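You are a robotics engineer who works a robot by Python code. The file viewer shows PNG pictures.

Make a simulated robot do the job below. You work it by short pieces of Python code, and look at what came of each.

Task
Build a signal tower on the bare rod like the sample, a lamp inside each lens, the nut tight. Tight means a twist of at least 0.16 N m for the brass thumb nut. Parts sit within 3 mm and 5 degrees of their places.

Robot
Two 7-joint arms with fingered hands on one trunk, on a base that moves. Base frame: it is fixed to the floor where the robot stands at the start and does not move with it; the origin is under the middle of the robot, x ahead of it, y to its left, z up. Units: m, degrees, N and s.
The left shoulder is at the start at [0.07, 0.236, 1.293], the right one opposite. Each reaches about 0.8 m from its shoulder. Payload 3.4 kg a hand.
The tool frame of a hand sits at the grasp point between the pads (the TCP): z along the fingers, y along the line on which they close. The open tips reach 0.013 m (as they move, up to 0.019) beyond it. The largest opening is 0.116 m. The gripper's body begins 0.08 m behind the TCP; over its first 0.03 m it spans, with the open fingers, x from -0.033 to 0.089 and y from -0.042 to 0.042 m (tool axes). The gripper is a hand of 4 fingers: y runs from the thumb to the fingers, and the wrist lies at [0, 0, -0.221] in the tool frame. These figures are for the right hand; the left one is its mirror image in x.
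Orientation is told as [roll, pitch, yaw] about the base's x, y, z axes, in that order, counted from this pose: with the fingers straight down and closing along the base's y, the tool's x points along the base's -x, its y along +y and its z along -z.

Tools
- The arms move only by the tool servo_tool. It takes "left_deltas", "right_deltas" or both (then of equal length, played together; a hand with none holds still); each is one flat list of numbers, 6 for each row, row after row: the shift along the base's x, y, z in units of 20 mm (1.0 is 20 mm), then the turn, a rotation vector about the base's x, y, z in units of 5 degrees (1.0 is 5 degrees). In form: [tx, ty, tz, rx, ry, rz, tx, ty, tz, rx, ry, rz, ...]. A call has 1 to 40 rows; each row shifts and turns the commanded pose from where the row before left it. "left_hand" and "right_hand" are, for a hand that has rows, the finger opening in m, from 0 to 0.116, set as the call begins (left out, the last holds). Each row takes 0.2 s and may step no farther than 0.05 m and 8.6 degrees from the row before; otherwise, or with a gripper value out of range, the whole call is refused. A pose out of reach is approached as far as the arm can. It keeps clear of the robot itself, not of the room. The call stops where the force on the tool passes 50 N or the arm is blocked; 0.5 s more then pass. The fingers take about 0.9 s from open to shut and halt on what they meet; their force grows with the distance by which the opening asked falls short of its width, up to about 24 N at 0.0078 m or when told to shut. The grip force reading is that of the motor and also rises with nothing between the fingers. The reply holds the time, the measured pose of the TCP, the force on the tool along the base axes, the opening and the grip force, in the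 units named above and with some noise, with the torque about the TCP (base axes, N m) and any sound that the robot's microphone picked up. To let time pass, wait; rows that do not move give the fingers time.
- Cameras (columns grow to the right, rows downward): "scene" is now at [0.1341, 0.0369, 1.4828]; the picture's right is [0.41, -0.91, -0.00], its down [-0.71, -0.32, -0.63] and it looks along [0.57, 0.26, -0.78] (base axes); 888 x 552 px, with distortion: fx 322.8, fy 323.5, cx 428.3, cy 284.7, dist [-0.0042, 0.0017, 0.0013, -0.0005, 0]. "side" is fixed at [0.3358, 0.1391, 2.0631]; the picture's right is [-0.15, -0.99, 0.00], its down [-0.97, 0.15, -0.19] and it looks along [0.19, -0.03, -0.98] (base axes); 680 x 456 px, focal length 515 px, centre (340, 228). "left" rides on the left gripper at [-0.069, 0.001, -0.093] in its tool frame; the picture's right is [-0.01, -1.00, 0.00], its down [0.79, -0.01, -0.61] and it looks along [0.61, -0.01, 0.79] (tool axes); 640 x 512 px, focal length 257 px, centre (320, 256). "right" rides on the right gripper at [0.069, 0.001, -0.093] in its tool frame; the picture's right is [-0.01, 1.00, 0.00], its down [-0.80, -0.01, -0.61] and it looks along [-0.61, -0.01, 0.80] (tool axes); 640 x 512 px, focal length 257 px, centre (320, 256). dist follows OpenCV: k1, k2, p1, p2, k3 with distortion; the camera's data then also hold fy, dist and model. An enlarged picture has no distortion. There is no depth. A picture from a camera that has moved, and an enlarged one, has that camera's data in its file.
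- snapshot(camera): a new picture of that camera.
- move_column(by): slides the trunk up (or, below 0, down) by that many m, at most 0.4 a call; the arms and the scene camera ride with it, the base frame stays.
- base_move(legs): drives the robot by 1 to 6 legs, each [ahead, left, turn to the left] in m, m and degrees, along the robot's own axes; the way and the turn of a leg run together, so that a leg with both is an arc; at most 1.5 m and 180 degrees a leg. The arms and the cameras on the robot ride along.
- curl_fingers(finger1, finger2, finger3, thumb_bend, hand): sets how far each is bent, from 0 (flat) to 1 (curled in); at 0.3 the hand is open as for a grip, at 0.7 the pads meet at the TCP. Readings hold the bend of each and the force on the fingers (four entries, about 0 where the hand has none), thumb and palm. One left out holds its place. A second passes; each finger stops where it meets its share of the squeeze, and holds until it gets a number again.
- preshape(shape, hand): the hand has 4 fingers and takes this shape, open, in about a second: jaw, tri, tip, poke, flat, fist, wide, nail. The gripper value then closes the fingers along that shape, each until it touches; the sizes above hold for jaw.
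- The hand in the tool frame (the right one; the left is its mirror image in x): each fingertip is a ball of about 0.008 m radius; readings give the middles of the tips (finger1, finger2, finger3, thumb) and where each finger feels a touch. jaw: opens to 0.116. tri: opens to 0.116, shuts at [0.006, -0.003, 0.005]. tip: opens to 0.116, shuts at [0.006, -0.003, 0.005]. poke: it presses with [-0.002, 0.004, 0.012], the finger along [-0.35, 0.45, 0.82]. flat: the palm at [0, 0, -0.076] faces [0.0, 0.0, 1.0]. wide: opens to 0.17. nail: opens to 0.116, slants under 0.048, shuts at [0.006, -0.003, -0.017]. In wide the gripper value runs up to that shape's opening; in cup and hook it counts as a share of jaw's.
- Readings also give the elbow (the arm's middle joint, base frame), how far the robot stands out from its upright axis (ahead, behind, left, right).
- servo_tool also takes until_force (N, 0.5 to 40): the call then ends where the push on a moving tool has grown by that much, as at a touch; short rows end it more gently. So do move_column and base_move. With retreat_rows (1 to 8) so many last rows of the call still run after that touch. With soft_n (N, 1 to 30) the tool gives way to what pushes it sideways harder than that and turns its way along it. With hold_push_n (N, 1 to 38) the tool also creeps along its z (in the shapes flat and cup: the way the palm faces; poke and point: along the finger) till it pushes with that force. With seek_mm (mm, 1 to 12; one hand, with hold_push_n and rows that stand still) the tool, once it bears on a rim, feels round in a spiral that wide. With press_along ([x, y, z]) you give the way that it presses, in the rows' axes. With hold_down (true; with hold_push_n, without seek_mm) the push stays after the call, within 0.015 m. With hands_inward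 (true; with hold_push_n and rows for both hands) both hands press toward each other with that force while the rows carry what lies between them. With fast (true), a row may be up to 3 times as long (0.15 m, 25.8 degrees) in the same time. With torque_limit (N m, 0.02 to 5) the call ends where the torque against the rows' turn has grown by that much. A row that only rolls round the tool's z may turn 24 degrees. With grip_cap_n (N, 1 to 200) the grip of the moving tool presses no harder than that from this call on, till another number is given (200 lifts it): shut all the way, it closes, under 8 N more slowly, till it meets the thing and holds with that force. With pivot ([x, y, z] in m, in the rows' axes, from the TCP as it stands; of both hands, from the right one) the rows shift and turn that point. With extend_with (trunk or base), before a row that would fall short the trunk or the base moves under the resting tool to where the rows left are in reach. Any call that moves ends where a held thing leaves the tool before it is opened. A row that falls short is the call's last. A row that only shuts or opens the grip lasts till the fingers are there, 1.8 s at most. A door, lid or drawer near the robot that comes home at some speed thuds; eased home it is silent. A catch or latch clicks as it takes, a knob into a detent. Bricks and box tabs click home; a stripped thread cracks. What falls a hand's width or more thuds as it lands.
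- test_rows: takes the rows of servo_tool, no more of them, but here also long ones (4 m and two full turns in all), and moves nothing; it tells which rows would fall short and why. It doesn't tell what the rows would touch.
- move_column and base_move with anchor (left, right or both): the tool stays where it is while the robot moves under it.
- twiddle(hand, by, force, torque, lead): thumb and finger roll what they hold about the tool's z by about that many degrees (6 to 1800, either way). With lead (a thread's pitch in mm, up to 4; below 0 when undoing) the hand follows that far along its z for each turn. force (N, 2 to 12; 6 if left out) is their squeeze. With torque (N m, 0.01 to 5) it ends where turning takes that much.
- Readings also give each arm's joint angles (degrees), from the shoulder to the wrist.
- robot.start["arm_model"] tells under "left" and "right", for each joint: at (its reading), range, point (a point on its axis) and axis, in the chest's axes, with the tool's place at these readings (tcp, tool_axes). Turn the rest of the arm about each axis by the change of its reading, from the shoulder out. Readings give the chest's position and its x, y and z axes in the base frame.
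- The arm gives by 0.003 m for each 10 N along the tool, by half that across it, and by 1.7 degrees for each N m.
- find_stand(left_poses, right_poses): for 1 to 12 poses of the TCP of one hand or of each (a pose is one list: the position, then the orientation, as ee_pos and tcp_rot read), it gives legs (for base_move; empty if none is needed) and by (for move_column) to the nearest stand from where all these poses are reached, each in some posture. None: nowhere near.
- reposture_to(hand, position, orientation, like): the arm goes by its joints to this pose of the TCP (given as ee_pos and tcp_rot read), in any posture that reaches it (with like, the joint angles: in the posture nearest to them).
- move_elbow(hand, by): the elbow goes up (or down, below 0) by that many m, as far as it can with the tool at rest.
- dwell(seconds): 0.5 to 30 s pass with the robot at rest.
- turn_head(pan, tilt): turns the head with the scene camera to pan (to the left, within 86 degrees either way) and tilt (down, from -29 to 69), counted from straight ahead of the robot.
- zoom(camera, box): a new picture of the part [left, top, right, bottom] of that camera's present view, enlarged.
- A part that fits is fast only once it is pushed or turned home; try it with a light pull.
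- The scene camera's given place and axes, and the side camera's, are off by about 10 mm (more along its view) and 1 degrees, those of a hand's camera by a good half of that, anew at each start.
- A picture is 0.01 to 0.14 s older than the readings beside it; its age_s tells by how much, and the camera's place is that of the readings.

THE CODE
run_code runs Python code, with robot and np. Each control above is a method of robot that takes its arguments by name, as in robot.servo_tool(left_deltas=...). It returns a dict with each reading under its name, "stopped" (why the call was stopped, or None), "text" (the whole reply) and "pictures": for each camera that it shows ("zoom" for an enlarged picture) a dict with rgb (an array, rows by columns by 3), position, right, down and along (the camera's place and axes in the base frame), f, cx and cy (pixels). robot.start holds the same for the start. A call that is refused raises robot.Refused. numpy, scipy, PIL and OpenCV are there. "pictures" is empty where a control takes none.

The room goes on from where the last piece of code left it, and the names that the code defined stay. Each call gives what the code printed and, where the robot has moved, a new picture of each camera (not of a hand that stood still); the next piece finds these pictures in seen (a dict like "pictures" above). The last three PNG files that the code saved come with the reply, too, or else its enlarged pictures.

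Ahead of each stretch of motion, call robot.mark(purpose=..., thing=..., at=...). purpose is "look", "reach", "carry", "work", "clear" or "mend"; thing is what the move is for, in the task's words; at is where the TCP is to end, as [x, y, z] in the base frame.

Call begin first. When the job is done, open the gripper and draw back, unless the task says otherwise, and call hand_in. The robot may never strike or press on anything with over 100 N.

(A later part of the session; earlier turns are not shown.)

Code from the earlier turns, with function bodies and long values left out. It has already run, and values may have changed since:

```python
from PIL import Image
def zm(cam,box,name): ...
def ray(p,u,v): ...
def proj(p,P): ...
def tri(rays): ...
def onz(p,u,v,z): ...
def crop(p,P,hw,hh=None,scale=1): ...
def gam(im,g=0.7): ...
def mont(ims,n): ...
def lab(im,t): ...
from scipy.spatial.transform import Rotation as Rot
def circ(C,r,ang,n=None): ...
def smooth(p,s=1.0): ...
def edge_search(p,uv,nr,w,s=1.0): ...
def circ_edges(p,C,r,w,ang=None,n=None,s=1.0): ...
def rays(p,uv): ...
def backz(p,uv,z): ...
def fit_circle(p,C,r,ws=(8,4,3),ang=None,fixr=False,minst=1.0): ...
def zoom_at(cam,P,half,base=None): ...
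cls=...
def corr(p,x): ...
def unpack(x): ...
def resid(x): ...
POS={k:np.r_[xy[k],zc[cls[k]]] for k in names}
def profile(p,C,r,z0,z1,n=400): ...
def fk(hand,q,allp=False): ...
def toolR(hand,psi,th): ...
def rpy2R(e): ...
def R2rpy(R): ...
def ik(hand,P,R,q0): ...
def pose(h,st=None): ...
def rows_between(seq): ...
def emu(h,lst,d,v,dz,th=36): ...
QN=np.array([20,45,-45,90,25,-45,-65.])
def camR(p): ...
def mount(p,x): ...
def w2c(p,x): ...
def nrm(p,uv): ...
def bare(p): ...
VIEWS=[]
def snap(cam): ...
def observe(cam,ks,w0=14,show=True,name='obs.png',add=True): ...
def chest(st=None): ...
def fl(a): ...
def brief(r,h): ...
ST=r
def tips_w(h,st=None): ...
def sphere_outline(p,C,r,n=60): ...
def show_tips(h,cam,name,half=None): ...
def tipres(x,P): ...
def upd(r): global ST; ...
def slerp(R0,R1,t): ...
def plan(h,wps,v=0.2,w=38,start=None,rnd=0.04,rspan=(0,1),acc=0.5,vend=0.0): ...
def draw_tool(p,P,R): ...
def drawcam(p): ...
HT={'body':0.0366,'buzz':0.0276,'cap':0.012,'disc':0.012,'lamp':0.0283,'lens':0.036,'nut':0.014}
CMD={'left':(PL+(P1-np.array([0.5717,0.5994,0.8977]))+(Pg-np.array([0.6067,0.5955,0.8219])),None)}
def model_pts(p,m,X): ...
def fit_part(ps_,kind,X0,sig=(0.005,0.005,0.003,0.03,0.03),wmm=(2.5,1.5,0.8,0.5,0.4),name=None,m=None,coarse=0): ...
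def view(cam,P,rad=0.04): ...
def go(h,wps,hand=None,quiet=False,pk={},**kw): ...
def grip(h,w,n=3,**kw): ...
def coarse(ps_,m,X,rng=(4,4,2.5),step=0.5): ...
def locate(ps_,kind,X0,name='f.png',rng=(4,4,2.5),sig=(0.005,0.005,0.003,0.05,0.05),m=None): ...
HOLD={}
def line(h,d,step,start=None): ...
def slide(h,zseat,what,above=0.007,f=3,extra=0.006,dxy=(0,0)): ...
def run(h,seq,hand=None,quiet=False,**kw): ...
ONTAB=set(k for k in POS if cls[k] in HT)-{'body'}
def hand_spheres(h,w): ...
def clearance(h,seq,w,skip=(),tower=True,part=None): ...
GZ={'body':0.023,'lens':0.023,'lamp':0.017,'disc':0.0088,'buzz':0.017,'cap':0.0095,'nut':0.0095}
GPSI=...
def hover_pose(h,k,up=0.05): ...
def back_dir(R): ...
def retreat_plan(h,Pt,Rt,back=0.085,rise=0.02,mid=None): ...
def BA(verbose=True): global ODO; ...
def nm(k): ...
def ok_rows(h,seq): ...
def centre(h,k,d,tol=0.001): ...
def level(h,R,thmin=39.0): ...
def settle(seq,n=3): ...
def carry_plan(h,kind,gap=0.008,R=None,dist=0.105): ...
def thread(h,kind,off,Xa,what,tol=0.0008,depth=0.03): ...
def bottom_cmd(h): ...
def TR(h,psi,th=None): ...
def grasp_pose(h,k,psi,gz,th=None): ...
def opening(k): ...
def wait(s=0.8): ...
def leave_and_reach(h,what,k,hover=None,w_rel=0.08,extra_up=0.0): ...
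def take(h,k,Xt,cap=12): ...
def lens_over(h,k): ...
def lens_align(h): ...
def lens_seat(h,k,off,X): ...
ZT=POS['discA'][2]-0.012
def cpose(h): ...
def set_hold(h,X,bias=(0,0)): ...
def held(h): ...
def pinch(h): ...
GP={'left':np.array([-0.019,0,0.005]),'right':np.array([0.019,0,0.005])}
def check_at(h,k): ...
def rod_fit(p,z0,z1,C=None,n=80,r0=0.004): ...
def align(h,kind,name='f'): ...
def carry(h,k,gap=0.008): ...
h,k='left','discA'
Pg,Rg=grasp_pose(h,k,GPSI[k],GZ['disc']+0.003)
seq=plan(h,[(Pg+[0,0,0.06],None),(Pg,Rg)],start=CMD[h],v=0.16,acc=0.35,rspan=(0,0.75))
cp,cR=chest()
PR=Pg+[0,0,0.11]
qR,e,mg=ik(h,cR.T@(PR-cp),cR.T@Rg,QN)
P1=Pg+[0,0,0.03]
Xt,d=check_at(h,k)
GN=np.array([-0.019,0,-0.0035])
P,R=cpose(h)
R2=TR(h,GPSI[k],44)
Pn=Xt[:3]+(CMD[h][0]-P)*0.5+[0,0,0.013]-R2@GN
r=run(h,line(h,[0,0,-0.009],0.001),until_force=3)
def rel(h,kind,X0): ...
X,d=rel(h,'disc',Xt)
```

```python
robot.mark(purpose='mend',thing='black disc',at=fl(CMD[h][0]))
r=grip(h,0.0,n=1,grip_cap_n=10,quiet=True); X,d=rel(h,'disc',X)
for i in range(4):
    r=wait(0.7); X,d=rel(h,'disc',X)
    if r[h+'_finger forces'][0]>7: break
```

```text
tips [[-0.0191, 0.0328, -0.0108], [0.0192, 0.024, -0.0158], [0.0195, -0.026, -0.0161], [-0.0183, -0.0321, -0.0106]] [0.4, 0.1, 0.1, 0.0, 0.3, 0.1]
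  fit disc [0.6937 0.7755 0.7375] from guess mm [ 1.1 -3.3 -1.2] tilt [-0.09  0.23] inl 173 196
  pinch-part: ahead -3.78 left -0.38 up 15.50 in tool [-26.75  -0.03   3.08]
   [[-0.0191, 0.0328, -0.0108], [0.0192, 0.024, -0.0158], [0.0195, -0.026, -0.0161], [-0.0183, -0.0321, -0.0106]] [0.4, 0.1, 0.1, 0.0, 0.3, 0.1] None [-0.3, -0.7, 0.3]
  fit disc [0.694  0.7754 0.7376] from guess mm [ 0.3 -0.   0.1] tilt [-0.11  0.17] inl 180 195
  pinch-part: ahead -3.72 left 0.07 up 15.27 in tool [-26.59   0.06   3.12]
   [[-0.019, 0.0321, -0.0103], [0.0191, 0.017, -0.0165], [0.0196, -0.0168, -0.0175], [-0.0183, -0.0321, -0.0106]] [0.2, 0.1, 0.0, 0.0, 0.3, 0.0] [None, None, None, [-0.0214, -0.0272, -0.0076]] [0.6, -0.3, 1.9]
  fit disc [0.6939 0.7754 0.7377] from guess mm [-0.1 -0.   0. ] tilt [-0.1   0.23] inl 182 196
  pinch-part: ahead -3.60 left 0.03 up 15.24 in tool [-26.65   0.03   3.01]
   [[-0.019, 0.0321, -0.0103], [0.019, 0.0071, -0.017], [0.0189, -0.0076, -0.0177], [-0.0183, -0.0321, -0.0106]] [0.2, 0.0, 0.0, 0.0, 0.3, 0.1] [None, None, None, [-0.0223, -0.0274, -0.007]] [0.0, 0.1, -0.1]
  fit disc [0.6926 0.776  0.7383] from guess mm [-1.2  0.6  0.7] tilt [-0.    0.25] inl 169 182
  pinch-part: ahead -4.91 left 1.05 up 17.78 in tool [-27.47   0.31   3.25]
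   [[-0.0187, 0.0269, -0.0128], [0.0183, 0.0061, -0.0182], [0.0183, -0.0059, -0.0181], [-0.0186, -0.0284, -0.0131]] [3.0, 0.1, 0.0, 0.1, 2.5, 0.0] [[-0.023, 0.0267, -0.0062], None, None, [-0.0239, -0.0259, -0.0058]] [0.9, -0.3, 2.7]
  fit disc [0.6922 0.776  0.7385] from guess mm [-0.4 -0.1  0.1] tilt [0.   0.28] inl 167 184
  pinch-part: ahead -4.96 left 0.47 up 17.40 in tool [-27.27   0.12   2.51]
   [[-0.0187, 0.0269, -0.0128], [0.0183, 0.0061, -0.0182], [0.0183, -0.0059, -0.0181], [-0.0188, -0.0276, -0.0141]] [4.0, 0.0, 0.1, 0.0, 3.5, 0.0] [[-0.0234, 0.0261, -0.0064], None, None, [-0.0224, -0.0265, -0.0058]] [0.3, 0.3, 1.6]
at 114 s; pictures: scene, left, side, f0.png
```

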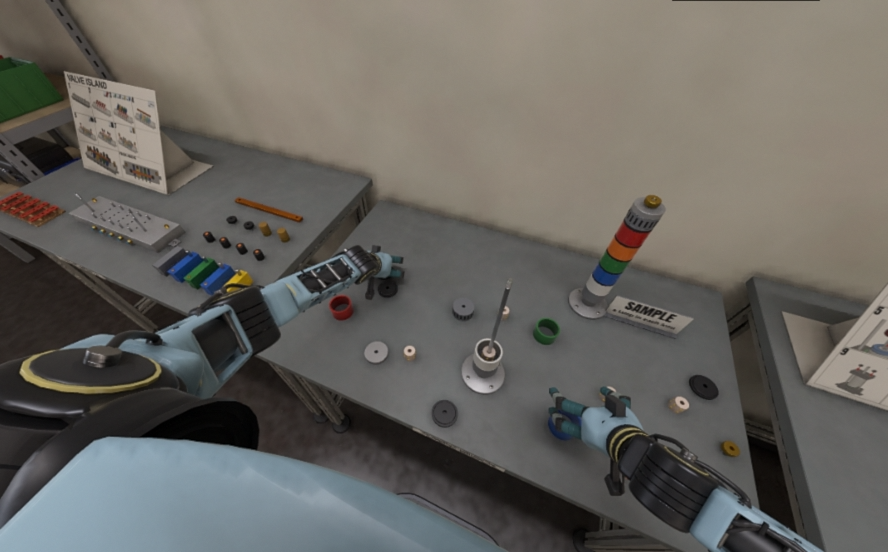

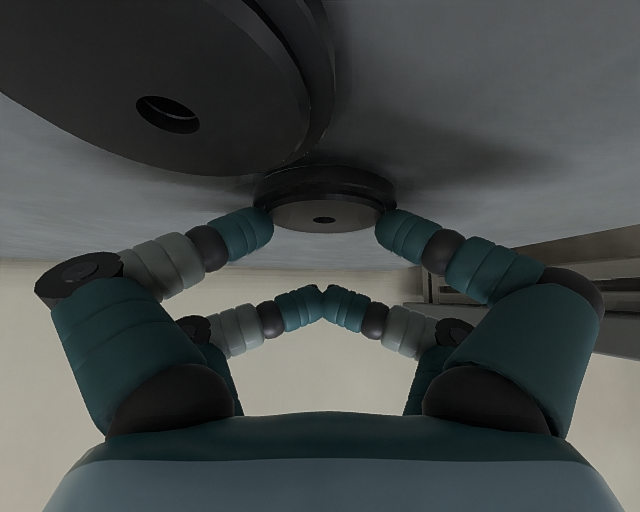

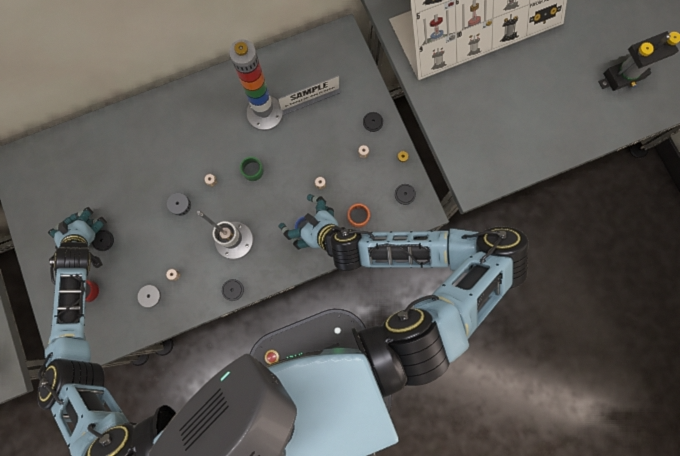

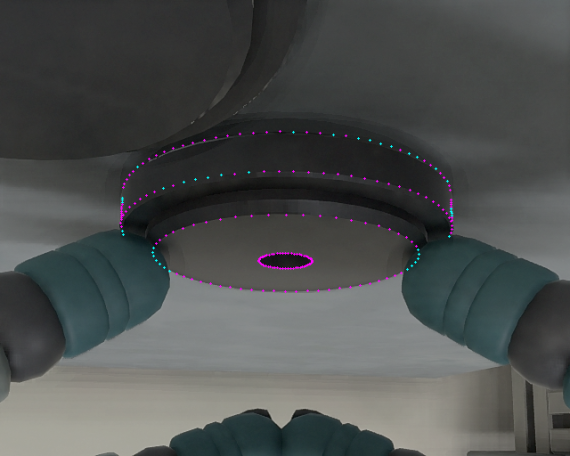

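```python
print(ST[h+'_finger_force'])
robot.mark(purpose='mend',thing='black disc',at=fl(CMD[h][0]+[0,0,0.014]))
r=grip(h,0.06,n=1,grip_cap_n=200,quiet=True)
r=run(h,line(h,[0,0,0.014],0.007),quiet=True)
r=upd(robot.preshape(shape='jaw',hand=h))
Xt,d=check_at(h,k)
e=np.r_[-d[:2],0.0125-d[2]]
robot.mark(purpose='mend',thing='black disc',at=fl(CMD[h][0]+e-[0,0,0.003]))
r=run(h,settle(line(h,e,0.003),1),hand=0.064)
r=run(h,line(h,[0,0,-0.007],0.001),until_force=3)
X,d=rel(h,'disc',Xt)
```

```text
4.0
   tips [[-0.0197, 0.0371, -0.0067], [0.0193, 0.0373, -0.0064], [0.0196, -0.0384, -0.0072], [-0.0177, -0.0377, -0.0068]] [0.1, 0.0, 0.0, 0.1, 0.0, 0.0]
  fit disc [0.6936 0.7752 0.7378] from guess mm [-0.7 -1.8 -0.5] tilt [-0.06  0.12] inl 188 202
  pinch-part: ahead 7.9 left -0.0 up 17.3
t 119.2 stop: None | P [0.7018, 0.7806, 0.7698] rpy [0.0, 44.0, -155.5] F [-0.2, -0.5, -0.2] T [0.02, 0.0, 0.04] w 0.0634 gf 0.1 q [34.0, 37.1, -48.4, 54.6, 23.7, -28.5, -47.5]
   err mm [ 0.1 -0.5  0.8] deg [0. 0. 0.]
t 121.1 stop: stopped in row 7 (left hand): the force on the tool changed by as much as was asked; the commanded pose now lies on the row's line, as far along as the tool got | P [0.7023, 0.7808, 0.766] rpy [0.2, 44.1, -155.4] F [-0.4, 0.4, 1.5] T [-0.05, -0.05, 0.0] w 0.064 gf 0.2 q [34.2, 36.6, -48.5, 53.4, 24.1, -27.8, -47.9]
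   err mm [ 0.6 -0.3  4. ] deg [-0.09 -0.15 -0.04]
  fit disc [0.6918 0.7764 0.7378] from guess mm [-1.9  1.1  0.1] tilt [-0.05  0.42] inl 182 206
  pinch-part: ahead 0.15 left -0.01 up 10.44 in tool [-26.    -0.17  12.12]
   [[-0.0191, 0.04, 0.0054], [0.0195, 0.04, 0.006], [0.0196, -0.0401, 0.0053], [-0.0182, -0.0403, 0.004]] [1.8, 0.1, 0.1, 0.0, 0.1, 0.0] [[-0.023, 0.0439, 0.0133], None, None, None] [-0.4, 0.4, 1.5]
at 121 s; pictures: scene, left, side, f0.png
```

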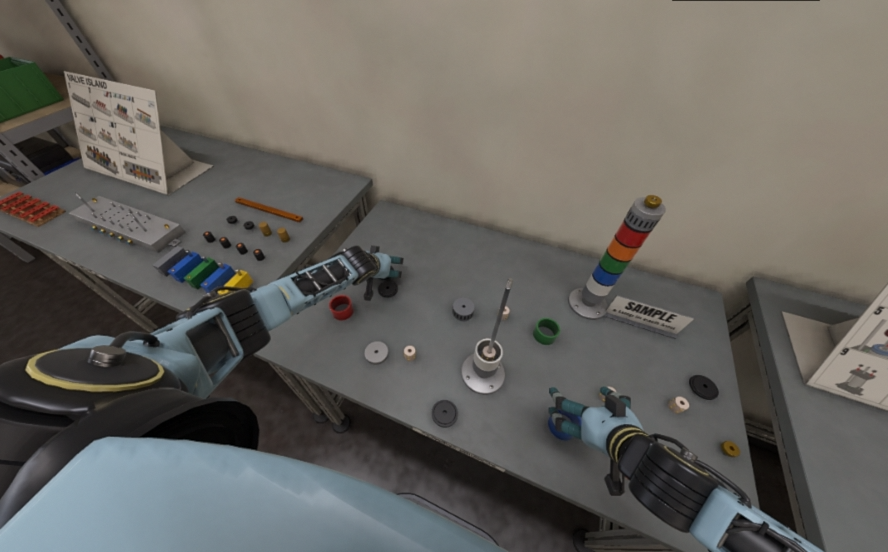

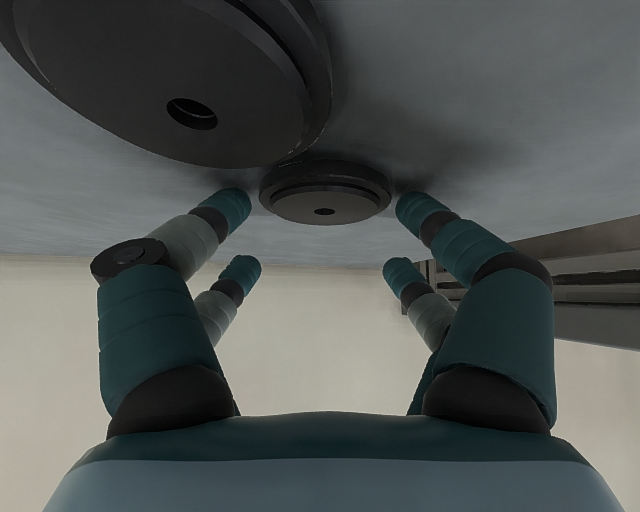

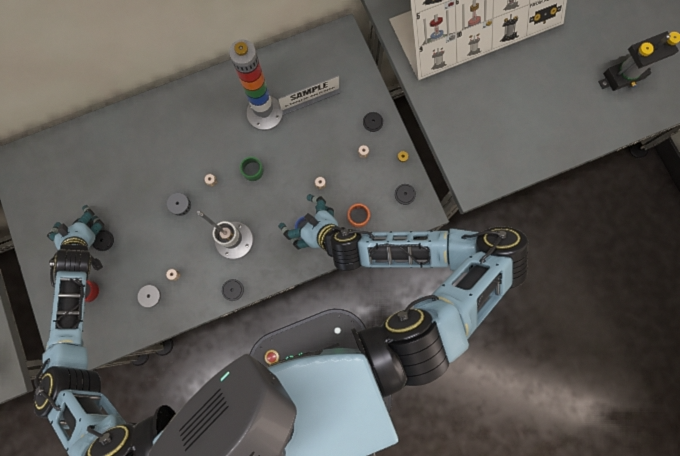

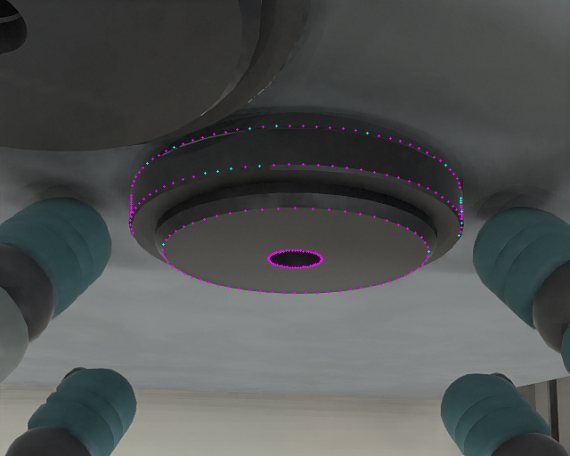

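```python
P,R=CMD[h]; f=-back_dir(R); Q=P+R@GP[h]; R2=Rot.from_rotvec(-f*np.radians(1.1)).as_matrix()@R
P2=Q-R2@GP[h]+[0,0,-0.0012]
r=run(h,[(P,R),(P2,R2),(P2,R2)]); X,d=rel(h,'disc',X)
r=grip(h,0.0,n=1,grip_cap_n=12,quiet=True); X,d=rel(h,'disc',X)
for i in range(4):
    r=wait(0.7); X,d=rel(h,'disc',X); print('   gf',r[h+'_finger_force'],r[h+'_mean force'])
    if r[h+'_finger forces'][0]>9: break
```

```text
t 121.8 stop: None | P [0.7018, 0.7806, 0.7648] rpy [1.1, 44.0, -154.8] F [1.5, -0.1, 4.1] T [0.1, 0.11, 0.01] w 0.0639 gf 0.1 q [34.1, 36.7, -48.5, 53.1, 25.0, -27.0, -48.3]
   err mm [ 0.2 -0.8  0. ] deg [ 0.28  0.12 -0.06]
  fit disc [0.6917 0.7771 0.7376] from guess mm [-0.   0.8 -0.3] tilt [-0.27  0.23] inl 185 202
  pinch-part: ahead -0.37 left 0.68 up 10.17 in tool [-25.47   0.4   12.26]
   [[-0.0191, 0.04, 0.0054], [0.0195, 0.04, 0.006], [0.0196, -0.0401, 0.0053], [-0.0182, -0.0403, 0.004]] [0.3, 0.0, 0.0, 0.1, 4.2, 0.0] [[-0.0228, 0.0443, 0.0136], None, None, [-0.0226, -0.0446, 0.0133]] [1.5, -0.1, 4.1]
   tips [[-0.0194, 0.0336, 0.0049], [0.0192, 0.032, 0.0055], [0.0185, -0.0315, 0.0049], [-0.018, -0.0351, 0.0046]] [2.5, 0.0, 0.1, 0.0, 3.7, 0.0]
  fit disc [0.6917 0.7778 0.7375] from guess mm [-0.   0.7 -0.1] tilt [-0.24  0.17] inl 173 188
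  pinch-part: ahead -0.73 left 0.75 up 10.55 in tool [-25.53  -0.12  12.84]
   [[-0.0194, 0.0336, 0.0049], [0.0192, 0.032, 0.0055], [0.0185, -0.0315, 0.0049], [-0.018, -0.0351, 0.0046]] [2.5, 0.0, 0.1, 0.0, 3.7, 0.0] [[-0.0224, 0.0354, 0.0126], None, None, [-0.0217, -0.0366, 0.0134]] [-1.1, 0.8, 4.8]
  fit disc [0.692  0.7781 0.7374] from guess mm [ 0.3  0.3 -0.1] tilt [-0.05  0.16] inl 175 185
  pinch-part: ahead -0.70 left 0.09 up 10.93 in tool [-25.5   -0.65  13.08]
   [[-0.0183, 0.0328, 0.0051], [0.0184, 0.0198, 0.0051], [0.0192, -0.0189, 0.0053], [-0.0185, -0.034, 0.0044]] [1.2, 0.0, 0.1, 0.0, 5.3, 0.0] [[-0.0206, 0.0307, 0.0098], None, None, [-0.0223, -0.0363, 0.0123]] [0.9, 0.3, 6.0]
   gf 0.2 [0.11, 0.1, 5.35]
  fit disc [0.692  0.7781 0.7374] from guess mm [-0.  0.  0.] tilt [-0.02  0.18] inl 175 191
  pinch-part: ahead -0.65 left 0.13 up 10.91 in tool [-25.53  -0.6   13.04]
   [[-0.0183, 0.0328, 0.0051], [0.0189, 0.0088, 0.0048], [0.0181, -0.0085, 0.0048], [-0.0185, -0.034, 0.0044]] [1.2, 0.1, 0.0, 0.0, 5.4, 0.0] [[-0.0214, 0.0312, 0.0102], None, None, [-0.0221, -0.036, 0.0122]] [1.4, -0.4, 5.0]
   gf 5.8 [0.91, -0.01, 5.24]
  fit disc [0.6907 0.7784 0.7379] from guess mm [-1.3  0.2  0.5] tilt [-0.09  0.25] inl 170 177
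  pinch-part: ahead -0.67 left 0.17 up 10.94 in tool [-25.87  -0.96  12.13]
   [[-0.0187, 0.0314, 0.0042], [0.0193, 0.0055, 0.0026], [0.019, -0.0056, 0.0035], [-0.0188, -0.0334, 0.0034]] [10.8, 0.0, 0.0, 0.0, 14.7, 0.0] [[-0.0197, 0.0265, 0.0046], None, None, [-0.0201, -0.0303, 0.0076]] [0.1, 1.2, 4.8]
   gf 11.8 [0.44, 0.96, 4.61]
at 125 s; pictures: scene, left, side, f0.png
```

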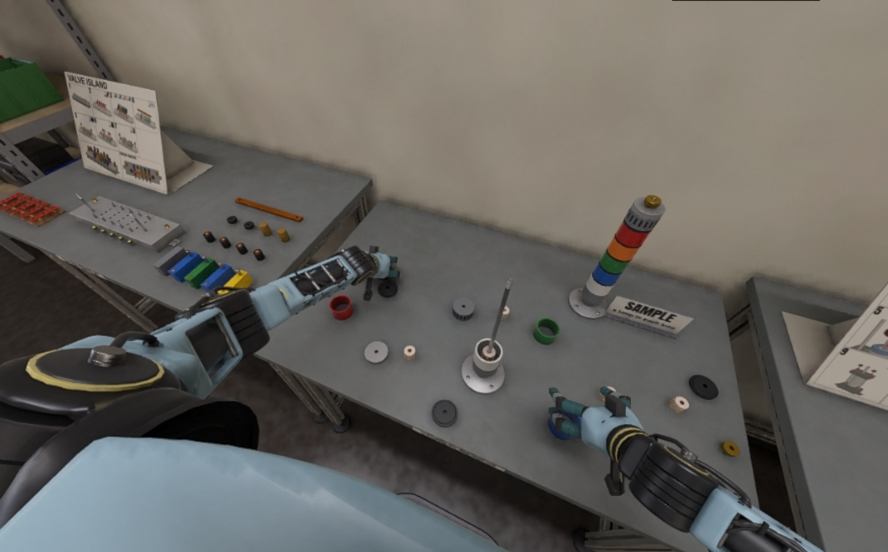

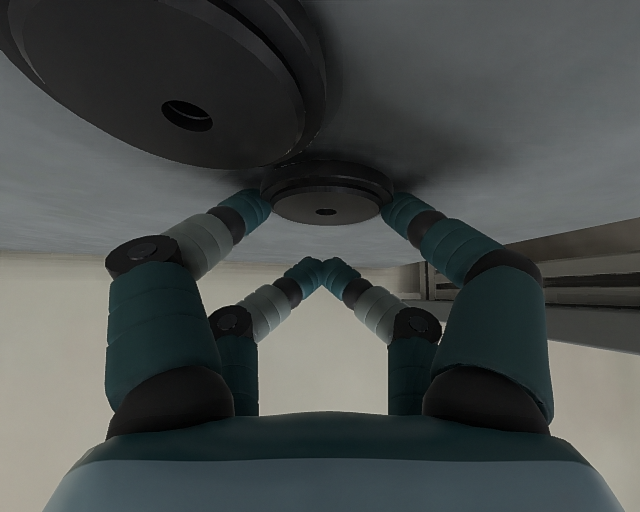

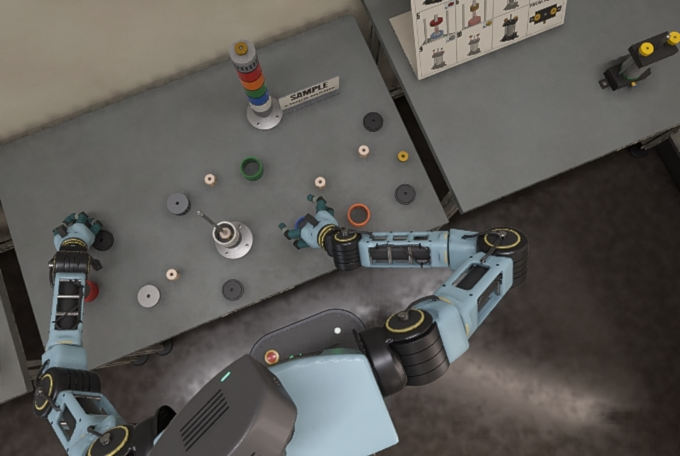

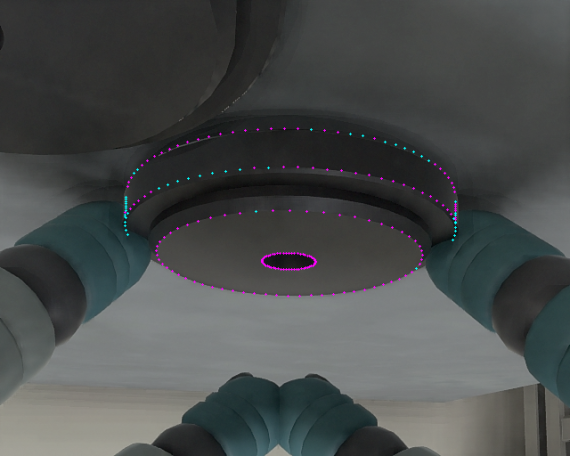

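```python
set_hold(h,X); ONTAB.discard(k)
robot.mark(purpose='mend',thing='black disc',at=fl(CMD[h][0]+[0,0,0.008]))
r=run(h,line(h,[0,0,0.008],0.004)); X,d=rel(h,'disc',held(h))
for i in range(3):
    r=wait(2.0); X,d=rel(h,'disc',held(h)); print('   gf',r[h+'_finger_force'],r[h+'_mean force'])
```

```text
t 125.7 stop: None | P [0.7021, 0.7819, 0.7725] rpy [1.6, 44.1, -154.5] F [0.3, 0.0, -0.3] T [-0.04, -0.01, -0.01] w 0.0326 gf 5.6 q [34.0, 37.8, -48.3, 55.2, 25.7, -28.1, -48.3]
   err mm [ 0.5  0.5 -0.3] deg [ 0.   -0.12 -0.11]
  fit disc [0.6922 0.7782 0.7439] from guess mm [ 0.6 -0.1 -1. ] tilt [-0.9   0.15] inl 162 181
  pinch-part: ahead -1.06 left 0.10 up 11.39 in tool [-26.2   -0.59  13.23]
   [[-0.0191, 0.0318, 0.0042], [0.0198, 0.0059, 0.0041], [0.0189, -0.0066, 0.0037], [-0.019, -0.0328, 0.0044]] [5.0, 0.0, 0.0, 0.0, 5.0, 0.0] [[-0.0188, 0.0268, 0.0059], None, None, [-0.019, -0.0272, 0.0048]] [0.3, 0.0, -0.3]
  fit disc [0.6924 0.7781 0.7436] from guess mm [ 0.8 -0.3 -1.2] tilt [-0.67  0.25] inl 165 181
  pinch-part: ahead -1.12 left 0.33 up 11.57 in tool [-26.3   -0.36  13.4 ]
   [[-0.0191, 0.0318, 0.0042], [0.0198, 0.0059, 0.0041], [0.0189, -0.0066, 0.0037], [-0.019, -0.0328, 0.0044]] [4.9, 0.0, 0.0, 0.0, 5.1, 0.1] [[-0.0201, 0.0265, 0.0058], None, None, [-0.0195, -0.0273, 0.0057]] [0.4, 0.3, 0.0]
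   gf 5.4 [0.12, -0.08, -0.44]
  fit disc [0.6923 0.7782 0.7435] from guess mm [ 0.7 -0.2 -1.2] tilt [-0.82  0.15] inl 163 176
  pinch-part: ahead -1.09 left 0.22 up 11.58 in tool [-26.32  -0.47  13.38]
   [[-0.0191, 0.0318, 0.0042], [0.0198, 0.0059, 0.0041], [0.0189, -0.0066, 0.0037], [-0.019, -0.0328, 0.0044]] [5.2, 0.0, 0.1, 0.1, 5.2, 0.0] [[-0.0201, 0.0259, 0.0057], None, None, [-0.0187, -0.0269, 0.0059]] [-0.5, -0.3, 0.3]
   gf 5.2 [-0.3, -0.04, -0.41]
  fit disc [0.6925 0.7783 0.7433] from guess mm [ 0.9 -0.2 -1.4] tilt [-0.49  0.2 ] inl 168 183
  pinch-part: ahead -1.28 left 0.27 up 11.77 in tool [-26.32  -0.43  13.65]
   [[-0.0191, 0.0318, 0.0042], [0.0198, 0.0059, 0.0041], [0.0189, -0.0066, 0.0037], [-0.019, -0.0328, 0.0044]] [5.1, 0.0, 0.0, 0.1, 5.2, 0.0] [[-0.0202, 0.0261, 0.0064], None, None, [-0.0189, -0.0274, 0.0064]] [0.9, -0.4, 0.6]
   gf 5.3 [-0.12, -0.06, -0.11]
at 132 s; pictures: scene, left, side, f0.png
```

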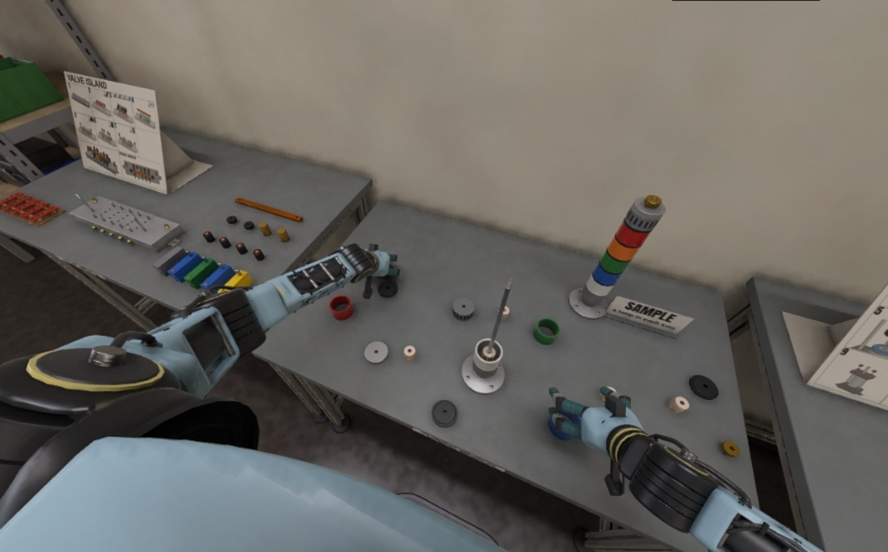

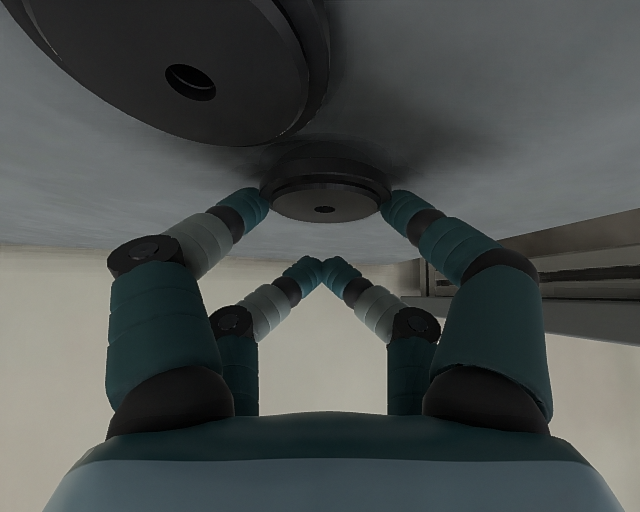

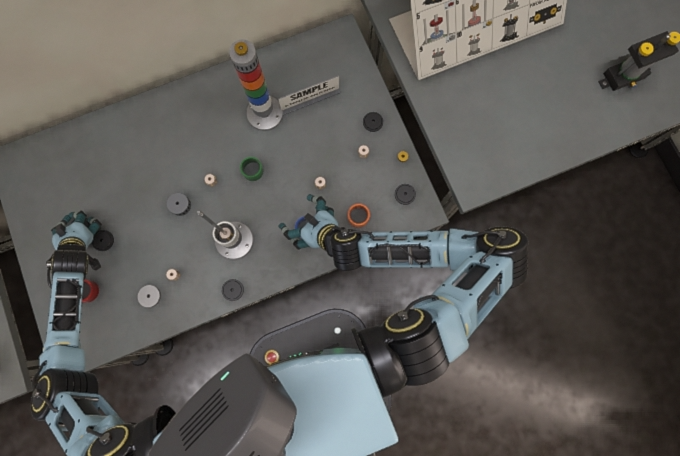

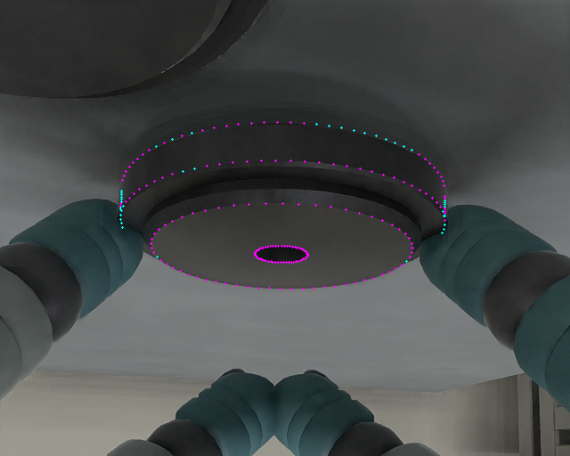

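```python
set_hold(h,X)
def deepen(h,k,sup,psi=None,purpose='carry',want=0.0072):
    top=np.r_[POS[sup][:2],ZT+HT[cls[sup]]]; P,R=CMD[h]
    R2=level(h,R if psi is None else TR(h,psi)); Pt=top+[0,0,0.003]-R2@HOLD[h][0]
    hz=max(Pt[2]+0.008,P[2]); w1=np.r_[P[:2]+(Pt[:2]-P[:2])*0.05,hz]; w2=np.r_[Pt[:2],hz]
    seq=plan(h,[(w1,None),(w2,None),(Pt,R2)],start=CMD[h],v=0.09,acc=0.25,rnd=0.012,rspan=(0.1,0.85))
    if not(clearance(h,seq[1:],0.05,part='disc')>0.001 and ok_rows(h,seq)): raise RuntimeError('path')
    robot.mark(purpose=purpose,thing=nm(k),at=fl(Pt)); r=run(h,seq)
    if r['stopped']: raise RuntimeError('stopped')
    X,d=rel(h,'disc',held(h)); print('  over support',((X[:3]-top)*1000).round(1))
    push=0.003+(d[2]-want)+0.0005
    robot.mark(purpose='work' if purpose=='carry' else purpose,thing=nm(k),at=fl(CMD[h][0]-[0,0,push]))
    r=run(h,settle(line(h,[0,0,-push],0.002),1),grip_cap_n=2)
    X,d=rel(h,'disc',np.r_[X[:2],top[2]]); set_hold(h,X); return X,d
X,d=deepen(h,k,'discB',psi=3,purpose='mend')
```

```text
lean 44.4
  clear [('discB', 3), ('red', 34), ('cap', 61), ('lampA', 116)]
  test: every row is in reach
t 133.5 stop: None | P [0.6596, 0.7285, 0.7876] rpy [0.4, 44.8, -164.3] F [2.9, 3.9, 13.8] T [0.22, 0.08, -0.02] w 0.0214 gf 11.7 q [22.8, 48.3, -47.1, 78.7, 21.0, -31.0, -43.7]
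   err mm [0.5 1.1 6.1] deg [ 0.51 -0.27 -0.07]
  fit disc [0.6501 0.7282 0.7552] from guess mm [-1.   2.5 -2.6] tilt [-0.6  0.6] inl 58 79
  pinch-part: ahead -2.36 left 0.16 up 15.50 in tool [-28.33  -3.12  15.32]
   [[-0.0199, 0.0171, 0.0025], [0.0194, 0.0053, 0.0051], [0.0197, -0.0047, 0.0055], [-0.0183, -0.0235, 0.0028]] [7.4, 0.0, 0.1, 0.1, 12.8, 0.0] [[-0.0224, 0.0185, 0.0111], None, None, [-0.0218, -0.0248, 0.0117]] [2.9, 3.9, 13.8]
  over support [-0.1  3.2  4.9]
t 135.1 stop: None | P [0.6591, 0.727, 0.7848] rpy [-0.1, 45.1, -164.4] F [1.9, 3.0, 35.0] T [0.17, 0.33, 0.1] w 0.0221 gf 2.1 q [22.9, 47.3, -47.0, 77.4, 19.9, -30.6, -43.5]
   err mm [-0.  -0.4 15.1] deg [ 0.94 -0.46  0.18]
  fit disc [0.6469 0.7267 0.7505] from guess mm [-3.2 -1.6  0.2] tilt [-0.09  0.72] inl 157 166
  pinch-part: ahead -0.48 left -0.31 up 18.38 in tool [-31.34  -4.41  16.76]
   [[-0.0199, 0.0171, 0.0025], [0.0197, 0.0066, 0.006], [0.019, -0.0065, 0.0056], [-0.0175, -0.0253, 0.0043]] [17.2, 0.1, 0.0, 0.0, 20.8, 0.0] [[-0.0229, 0.0184, 0.0109], None, None, [-0.0214, -0.0269, 0.0113]] [1.9, 3.0, 35.0]
at 135 s; pictures: scene, left, side, f0.png
```

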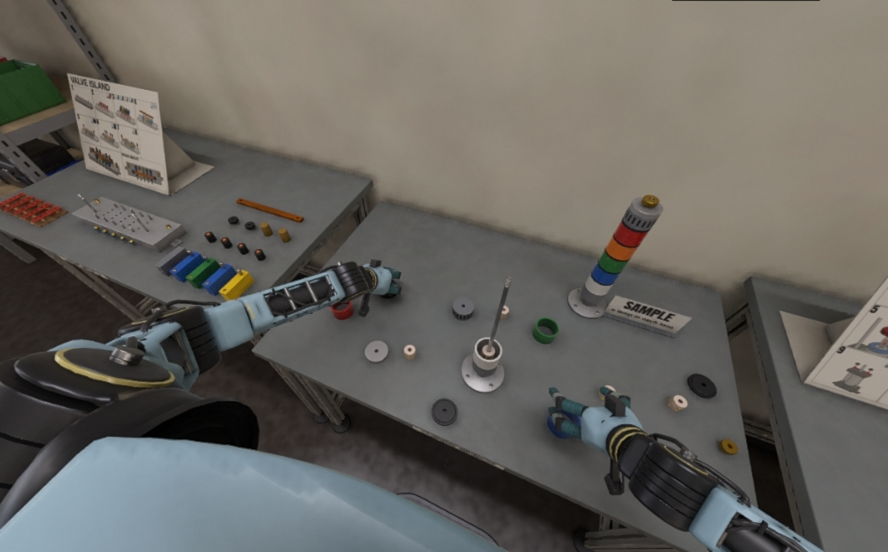

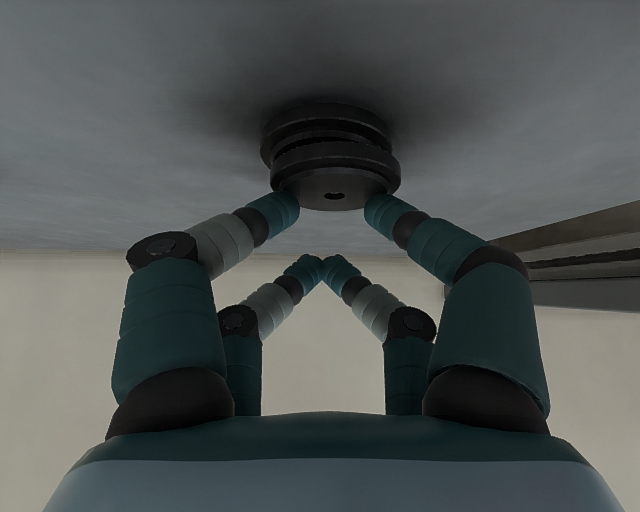

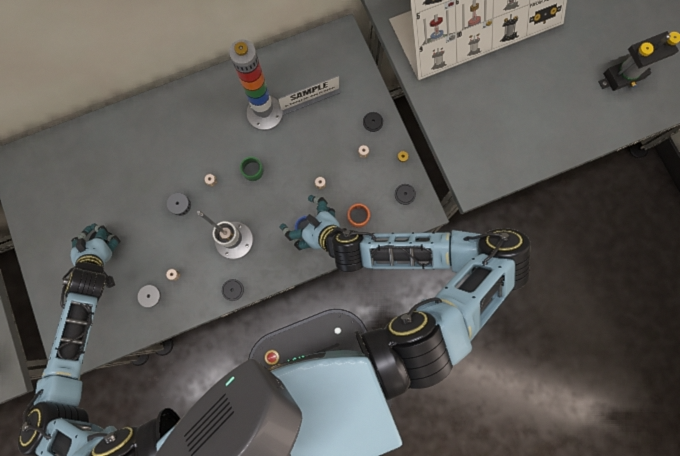

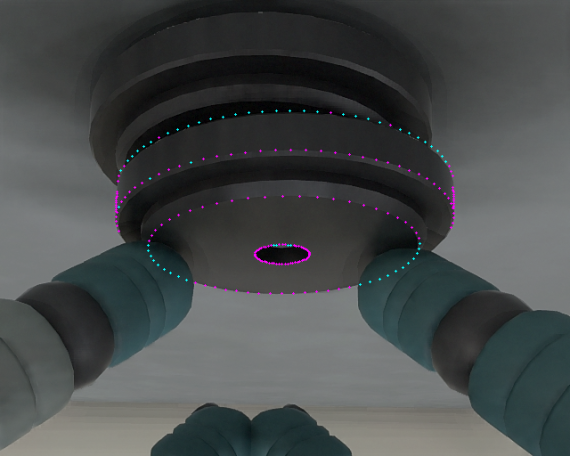

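```python
robot.mark(purpose='mend',thing='black disc',at=fl(CMD[h][0]+[0,0,0.02]))
r=run(h,line(h,[0,0,0.020],0.007))
r=grip(h,0.068,n=1,grip_cap_n=200,quiet=True); wait(0.5)
X,d=rel(h,'disc',X)
Xb=locate([view(h,np.r_[POS['discB'][:2],ZT+0.006])],'disc',np.r_[POS['discB'][:2],ZT],name='f1.png',m=dict(r=.0278,z=(.0028,.0082),top=[(.0046,1)]),rng=(4,4,1.5),sig=(0.004,0.004,0.002,0.002,0.002))
print(X[:3]-Xb[:3])
```

```text
t 136.6 stop: stopped in row 3 (left hand): the held thing left the tool; the commanded pose is now the measured one | P [0.6594, 0.7273, 0.7865] rpy [0.7, 44.3, -163.9] F [-0.5, -0.2, 0.5] T [-0.01, 0.0, 0.04] w 0.0204 gf 2.7 q [22.8, 48.7, -47.1, 79.7, 21.4, -31.7, -43.5]
   err mm [ 0.3 -0.1 -3.2] deg [0.17 0.15 0.12]
   tips [[-0.0183, 0.0426, 0.0039], [0.0198, 0.0416, 0.0048], [0.0185, -0.0418, 0.0049], [-0.0185, -0.0409, 0.0049]] [0.0, 0.0, 0.1, 0.0, 0.0, 0.0]
  fit disc [0.6488 0.7259 0.7515] from guess mm [ 1.9 -0.8  1. ] tilt [-0.07  0.61] inl 168 182
  pinch-part: ahead 0.88 left -4.79 up 20.66 in tool [-33.4   -4.17  18.57]
   [[-0.0183, 0.0426, 0.0039], [0.0184, 0.0428, 0.0054], [0.0185, -0.0418, 0.0049], [-0.0185, -0.0409, 0.0049]] [0.0, 0.0, 0.0, 0.1, 0.0, 0.0] None [-0.2, 0.9, -0.3]
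  fit disc [0.6469 0.7217 0.7403] from guess mm [-3.3 -3.3  2. ] tilt [0. 0.] inl 60 76
[0.00185454 0.00424176 0.01125288]
at 138 s; pictures: scene, left, side, f0.png, f1.png
```

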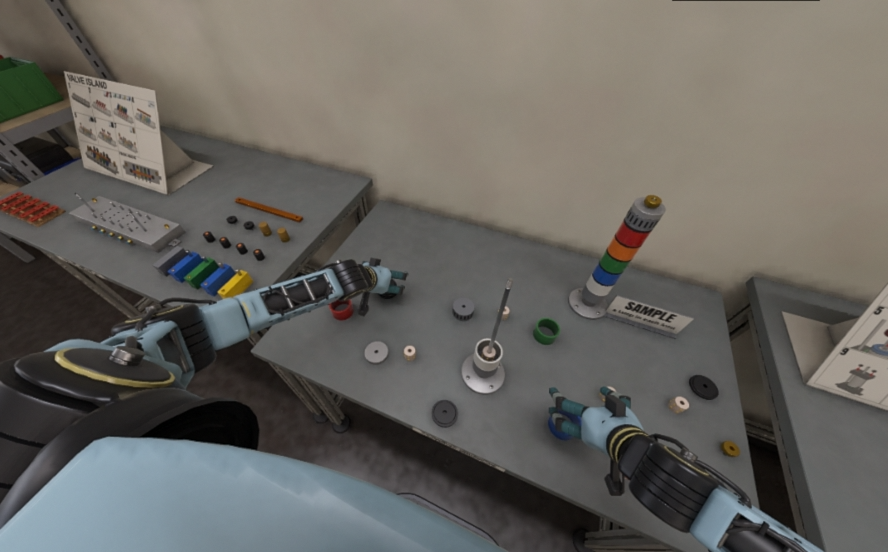

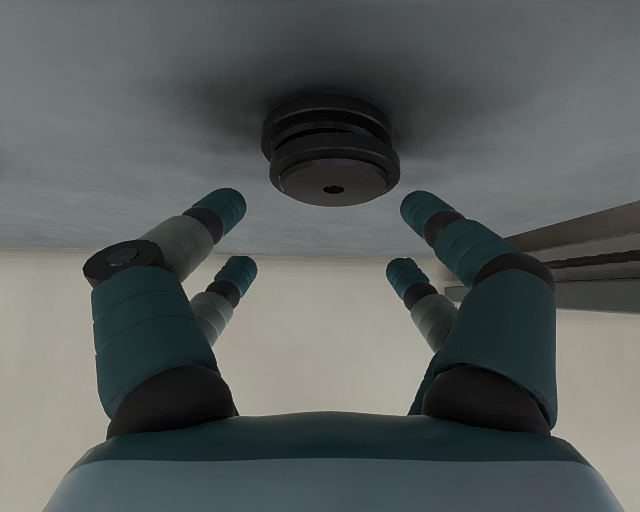

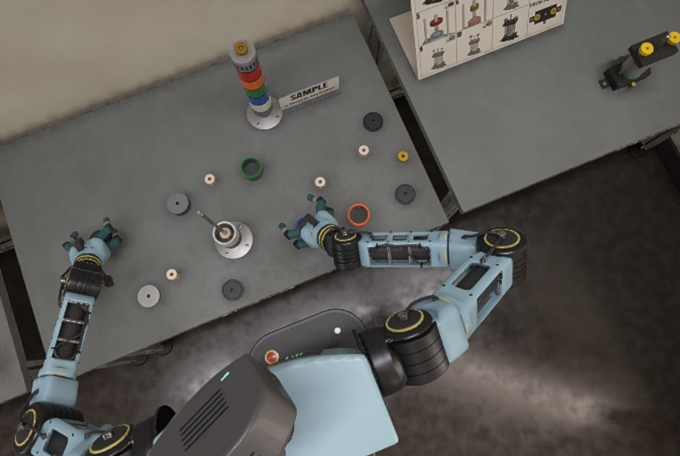

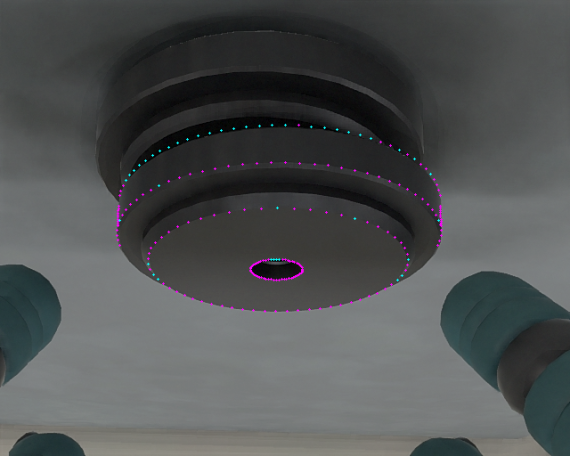

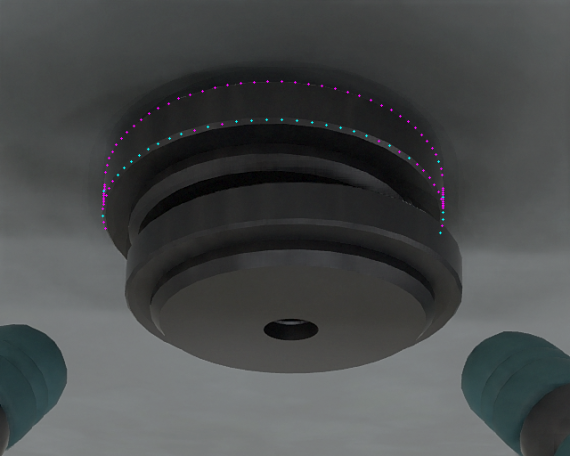

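```python
POS['discB'][:2]=Xb[:2]+[0.001,0.0]
e=np.r_[-d[:2],0.0073-d[2]]; robot.mark(purpose='mend',thing='black disc',at=fl(CMD[h][0]+e))
r=go(h,[(CMD[h][0]+np.r_[e[:2],-0.003],None),(CMD[h][0]+e,None)],pk=dict(v=0.025,acc=0.2,rnd=0.003),until_force=3); wait(0.5)
X,d=rel(h,'disc',X)
if not r['stopped'] and abs(d[2]-0.0073)<0.0012 and np.linalg.norm(d[:2])<0.002:
    r=grip(h,0.0,n=1,grip_cap_n=12,quiet=True)
    for i in range(5):
        r=wait(0.6)
        if r[h+'_finger forces'][0]>8: break
    X,d=rel(h,'disc',X); set_hold(h,X)
    robot.mark(purpose='mend',thing='black disc',at=fl(CMD[h][0]+[0,0,0.006]))
    r=run(h,line(h,[0,0,0.006],0.003)); X,d=rel(h,'disc',held(h))
    r=wait(2.0); X,d=rel(h,'disc',held(h)); print('   gf',r[h+'_finger_force'],r[h+'_mean force'])
```

```text
t 139.8 stop: None | P [0.6584, 0.731, 0.7753] rpy [0.8, 44.3, -163.9] F [-0.3, 0.6, -0.4] T [0.0, -0.02, 0.01] w 0.067 gf 0.1 q [22.6, 47.6, -47.5, 76.6, 21.0, -29.4, -43.9]
   err mm [ 1.1 -0.7  2.2] deg [-0.07 -0.02 -0.07]
  fit disc [0.6487 0.7253 0.7516] from guess mm [-0.  -0.6  0.1] tilt [-0.04  0.52] inl 169 186
  pinch-part: ahead -0.50 left -0.25 up 7.94 in tool [-23.58   0.52  10.43]
   [[-0.0183, 0.0426, 0.0039], [0.0184, 0.0428, 0.0054], [0.0185, -0.0418, 0.0049], [-0.0185, -0.0409, 0.0049]] [0.1, 0.0, 0.0, 0.0, 0.0, 0.0] None [-0.1, -0.1, -0.4]
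   tips [[-0.0187, 0.0345, 0.0041], [0.0189, 0.0247, 0.0046], [0.0183, -0.0238, 0.0055], [-0.0191, -0.0337, 0.005]] [0.4, 0.0, 0.0, 0.1, 0.3, 0.1]
  fit disc [0.6498 0.7257 0.751 ] from guess mm [ 1.1  0.4 -0.5] tilt [0.34 0.19] inl 165 179
  pinch-part: ahead -2.14 left 0.35 up 8.25 in tool [-23.03   0.43  11.55]
   [[-0.0189, 0.0321, 0.004], [0.0192, 0.0054, 0.0029], [0.0188, -0.0046, 0.0029], [-0.0187, -0.0318, 0.0043]] [10.8, 0.0, 0.2, 0.0, 11.0, 0.1] [[-0.0176, 0.0272, 0.0054], None, None, [-0.0193, -0.0259, 0.0045]] [0.6, 1.3, -0.3]
t 144.4 stop: None | P [0.6575, 0.7321, 0.7826] rpy [0.7, 44.3, -163.9] F [0.6, -0.2, 0.2] T [0.01, 0.0, -0.01] w 0.0314 gf 11.6 q [22.5, 48.4, -47.3, 78.0, 21.4, -30.2, -43.8]
   err mm [0.2 0.4 3.5] deg [0. 0. 0.]
  fit disc [0.649  0.7277 0.7559] from guess mm [ 0.  -0.1  0. ] tilt [0.45 0.24] inl 166 180
  pinch-part: ahead -1.99 left 0.05 up 8.31 in tool [-23.02   0.54  11.55]
   [[-0.0187, 0.0323, 0.0048], [0.0192, 0.0061, 0.0046], [0.0195, -0.0042, 0.004], [-0.0186, -0.0312, 0.0036]] [11.6, 0.1, 0.0, 0.0, 11.5, 0.0] [[-0.0182, 0.0276, 0.0049], None, None, [-0.0191, -0.026, 0.0045]] [0.6, -0.2, 0.2]
  fit disc [0.6491 0.7274 0.7559] from guess mm [-0.  -0.1  0. ] tilt [0.4  0.23] inl 168 179
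  pinch-part: ahead -1.92 left 0.06 up 8.29 in tool [-23.06   0.54  11.48]
   [[-0.0187, 0.0323, 0.0048], [0.0192, 0.0061, 0.0046], [0.0195, -0.0042, 0.004], [-0.0186, -0.0312, 0.0036]] [11.6, 0.1, 0.0, 0.0, 11.6, 0.0] [[-0.0176, 0.0275, 0.0051], None, None, [-0.0192, -0.0265, 0.0038]] [0.0, -0.4, -0.2]
   gf 12.0 [0.04, -0.08, -0.12]
at 146 s; pictures: scene, left, side, f0.png
```

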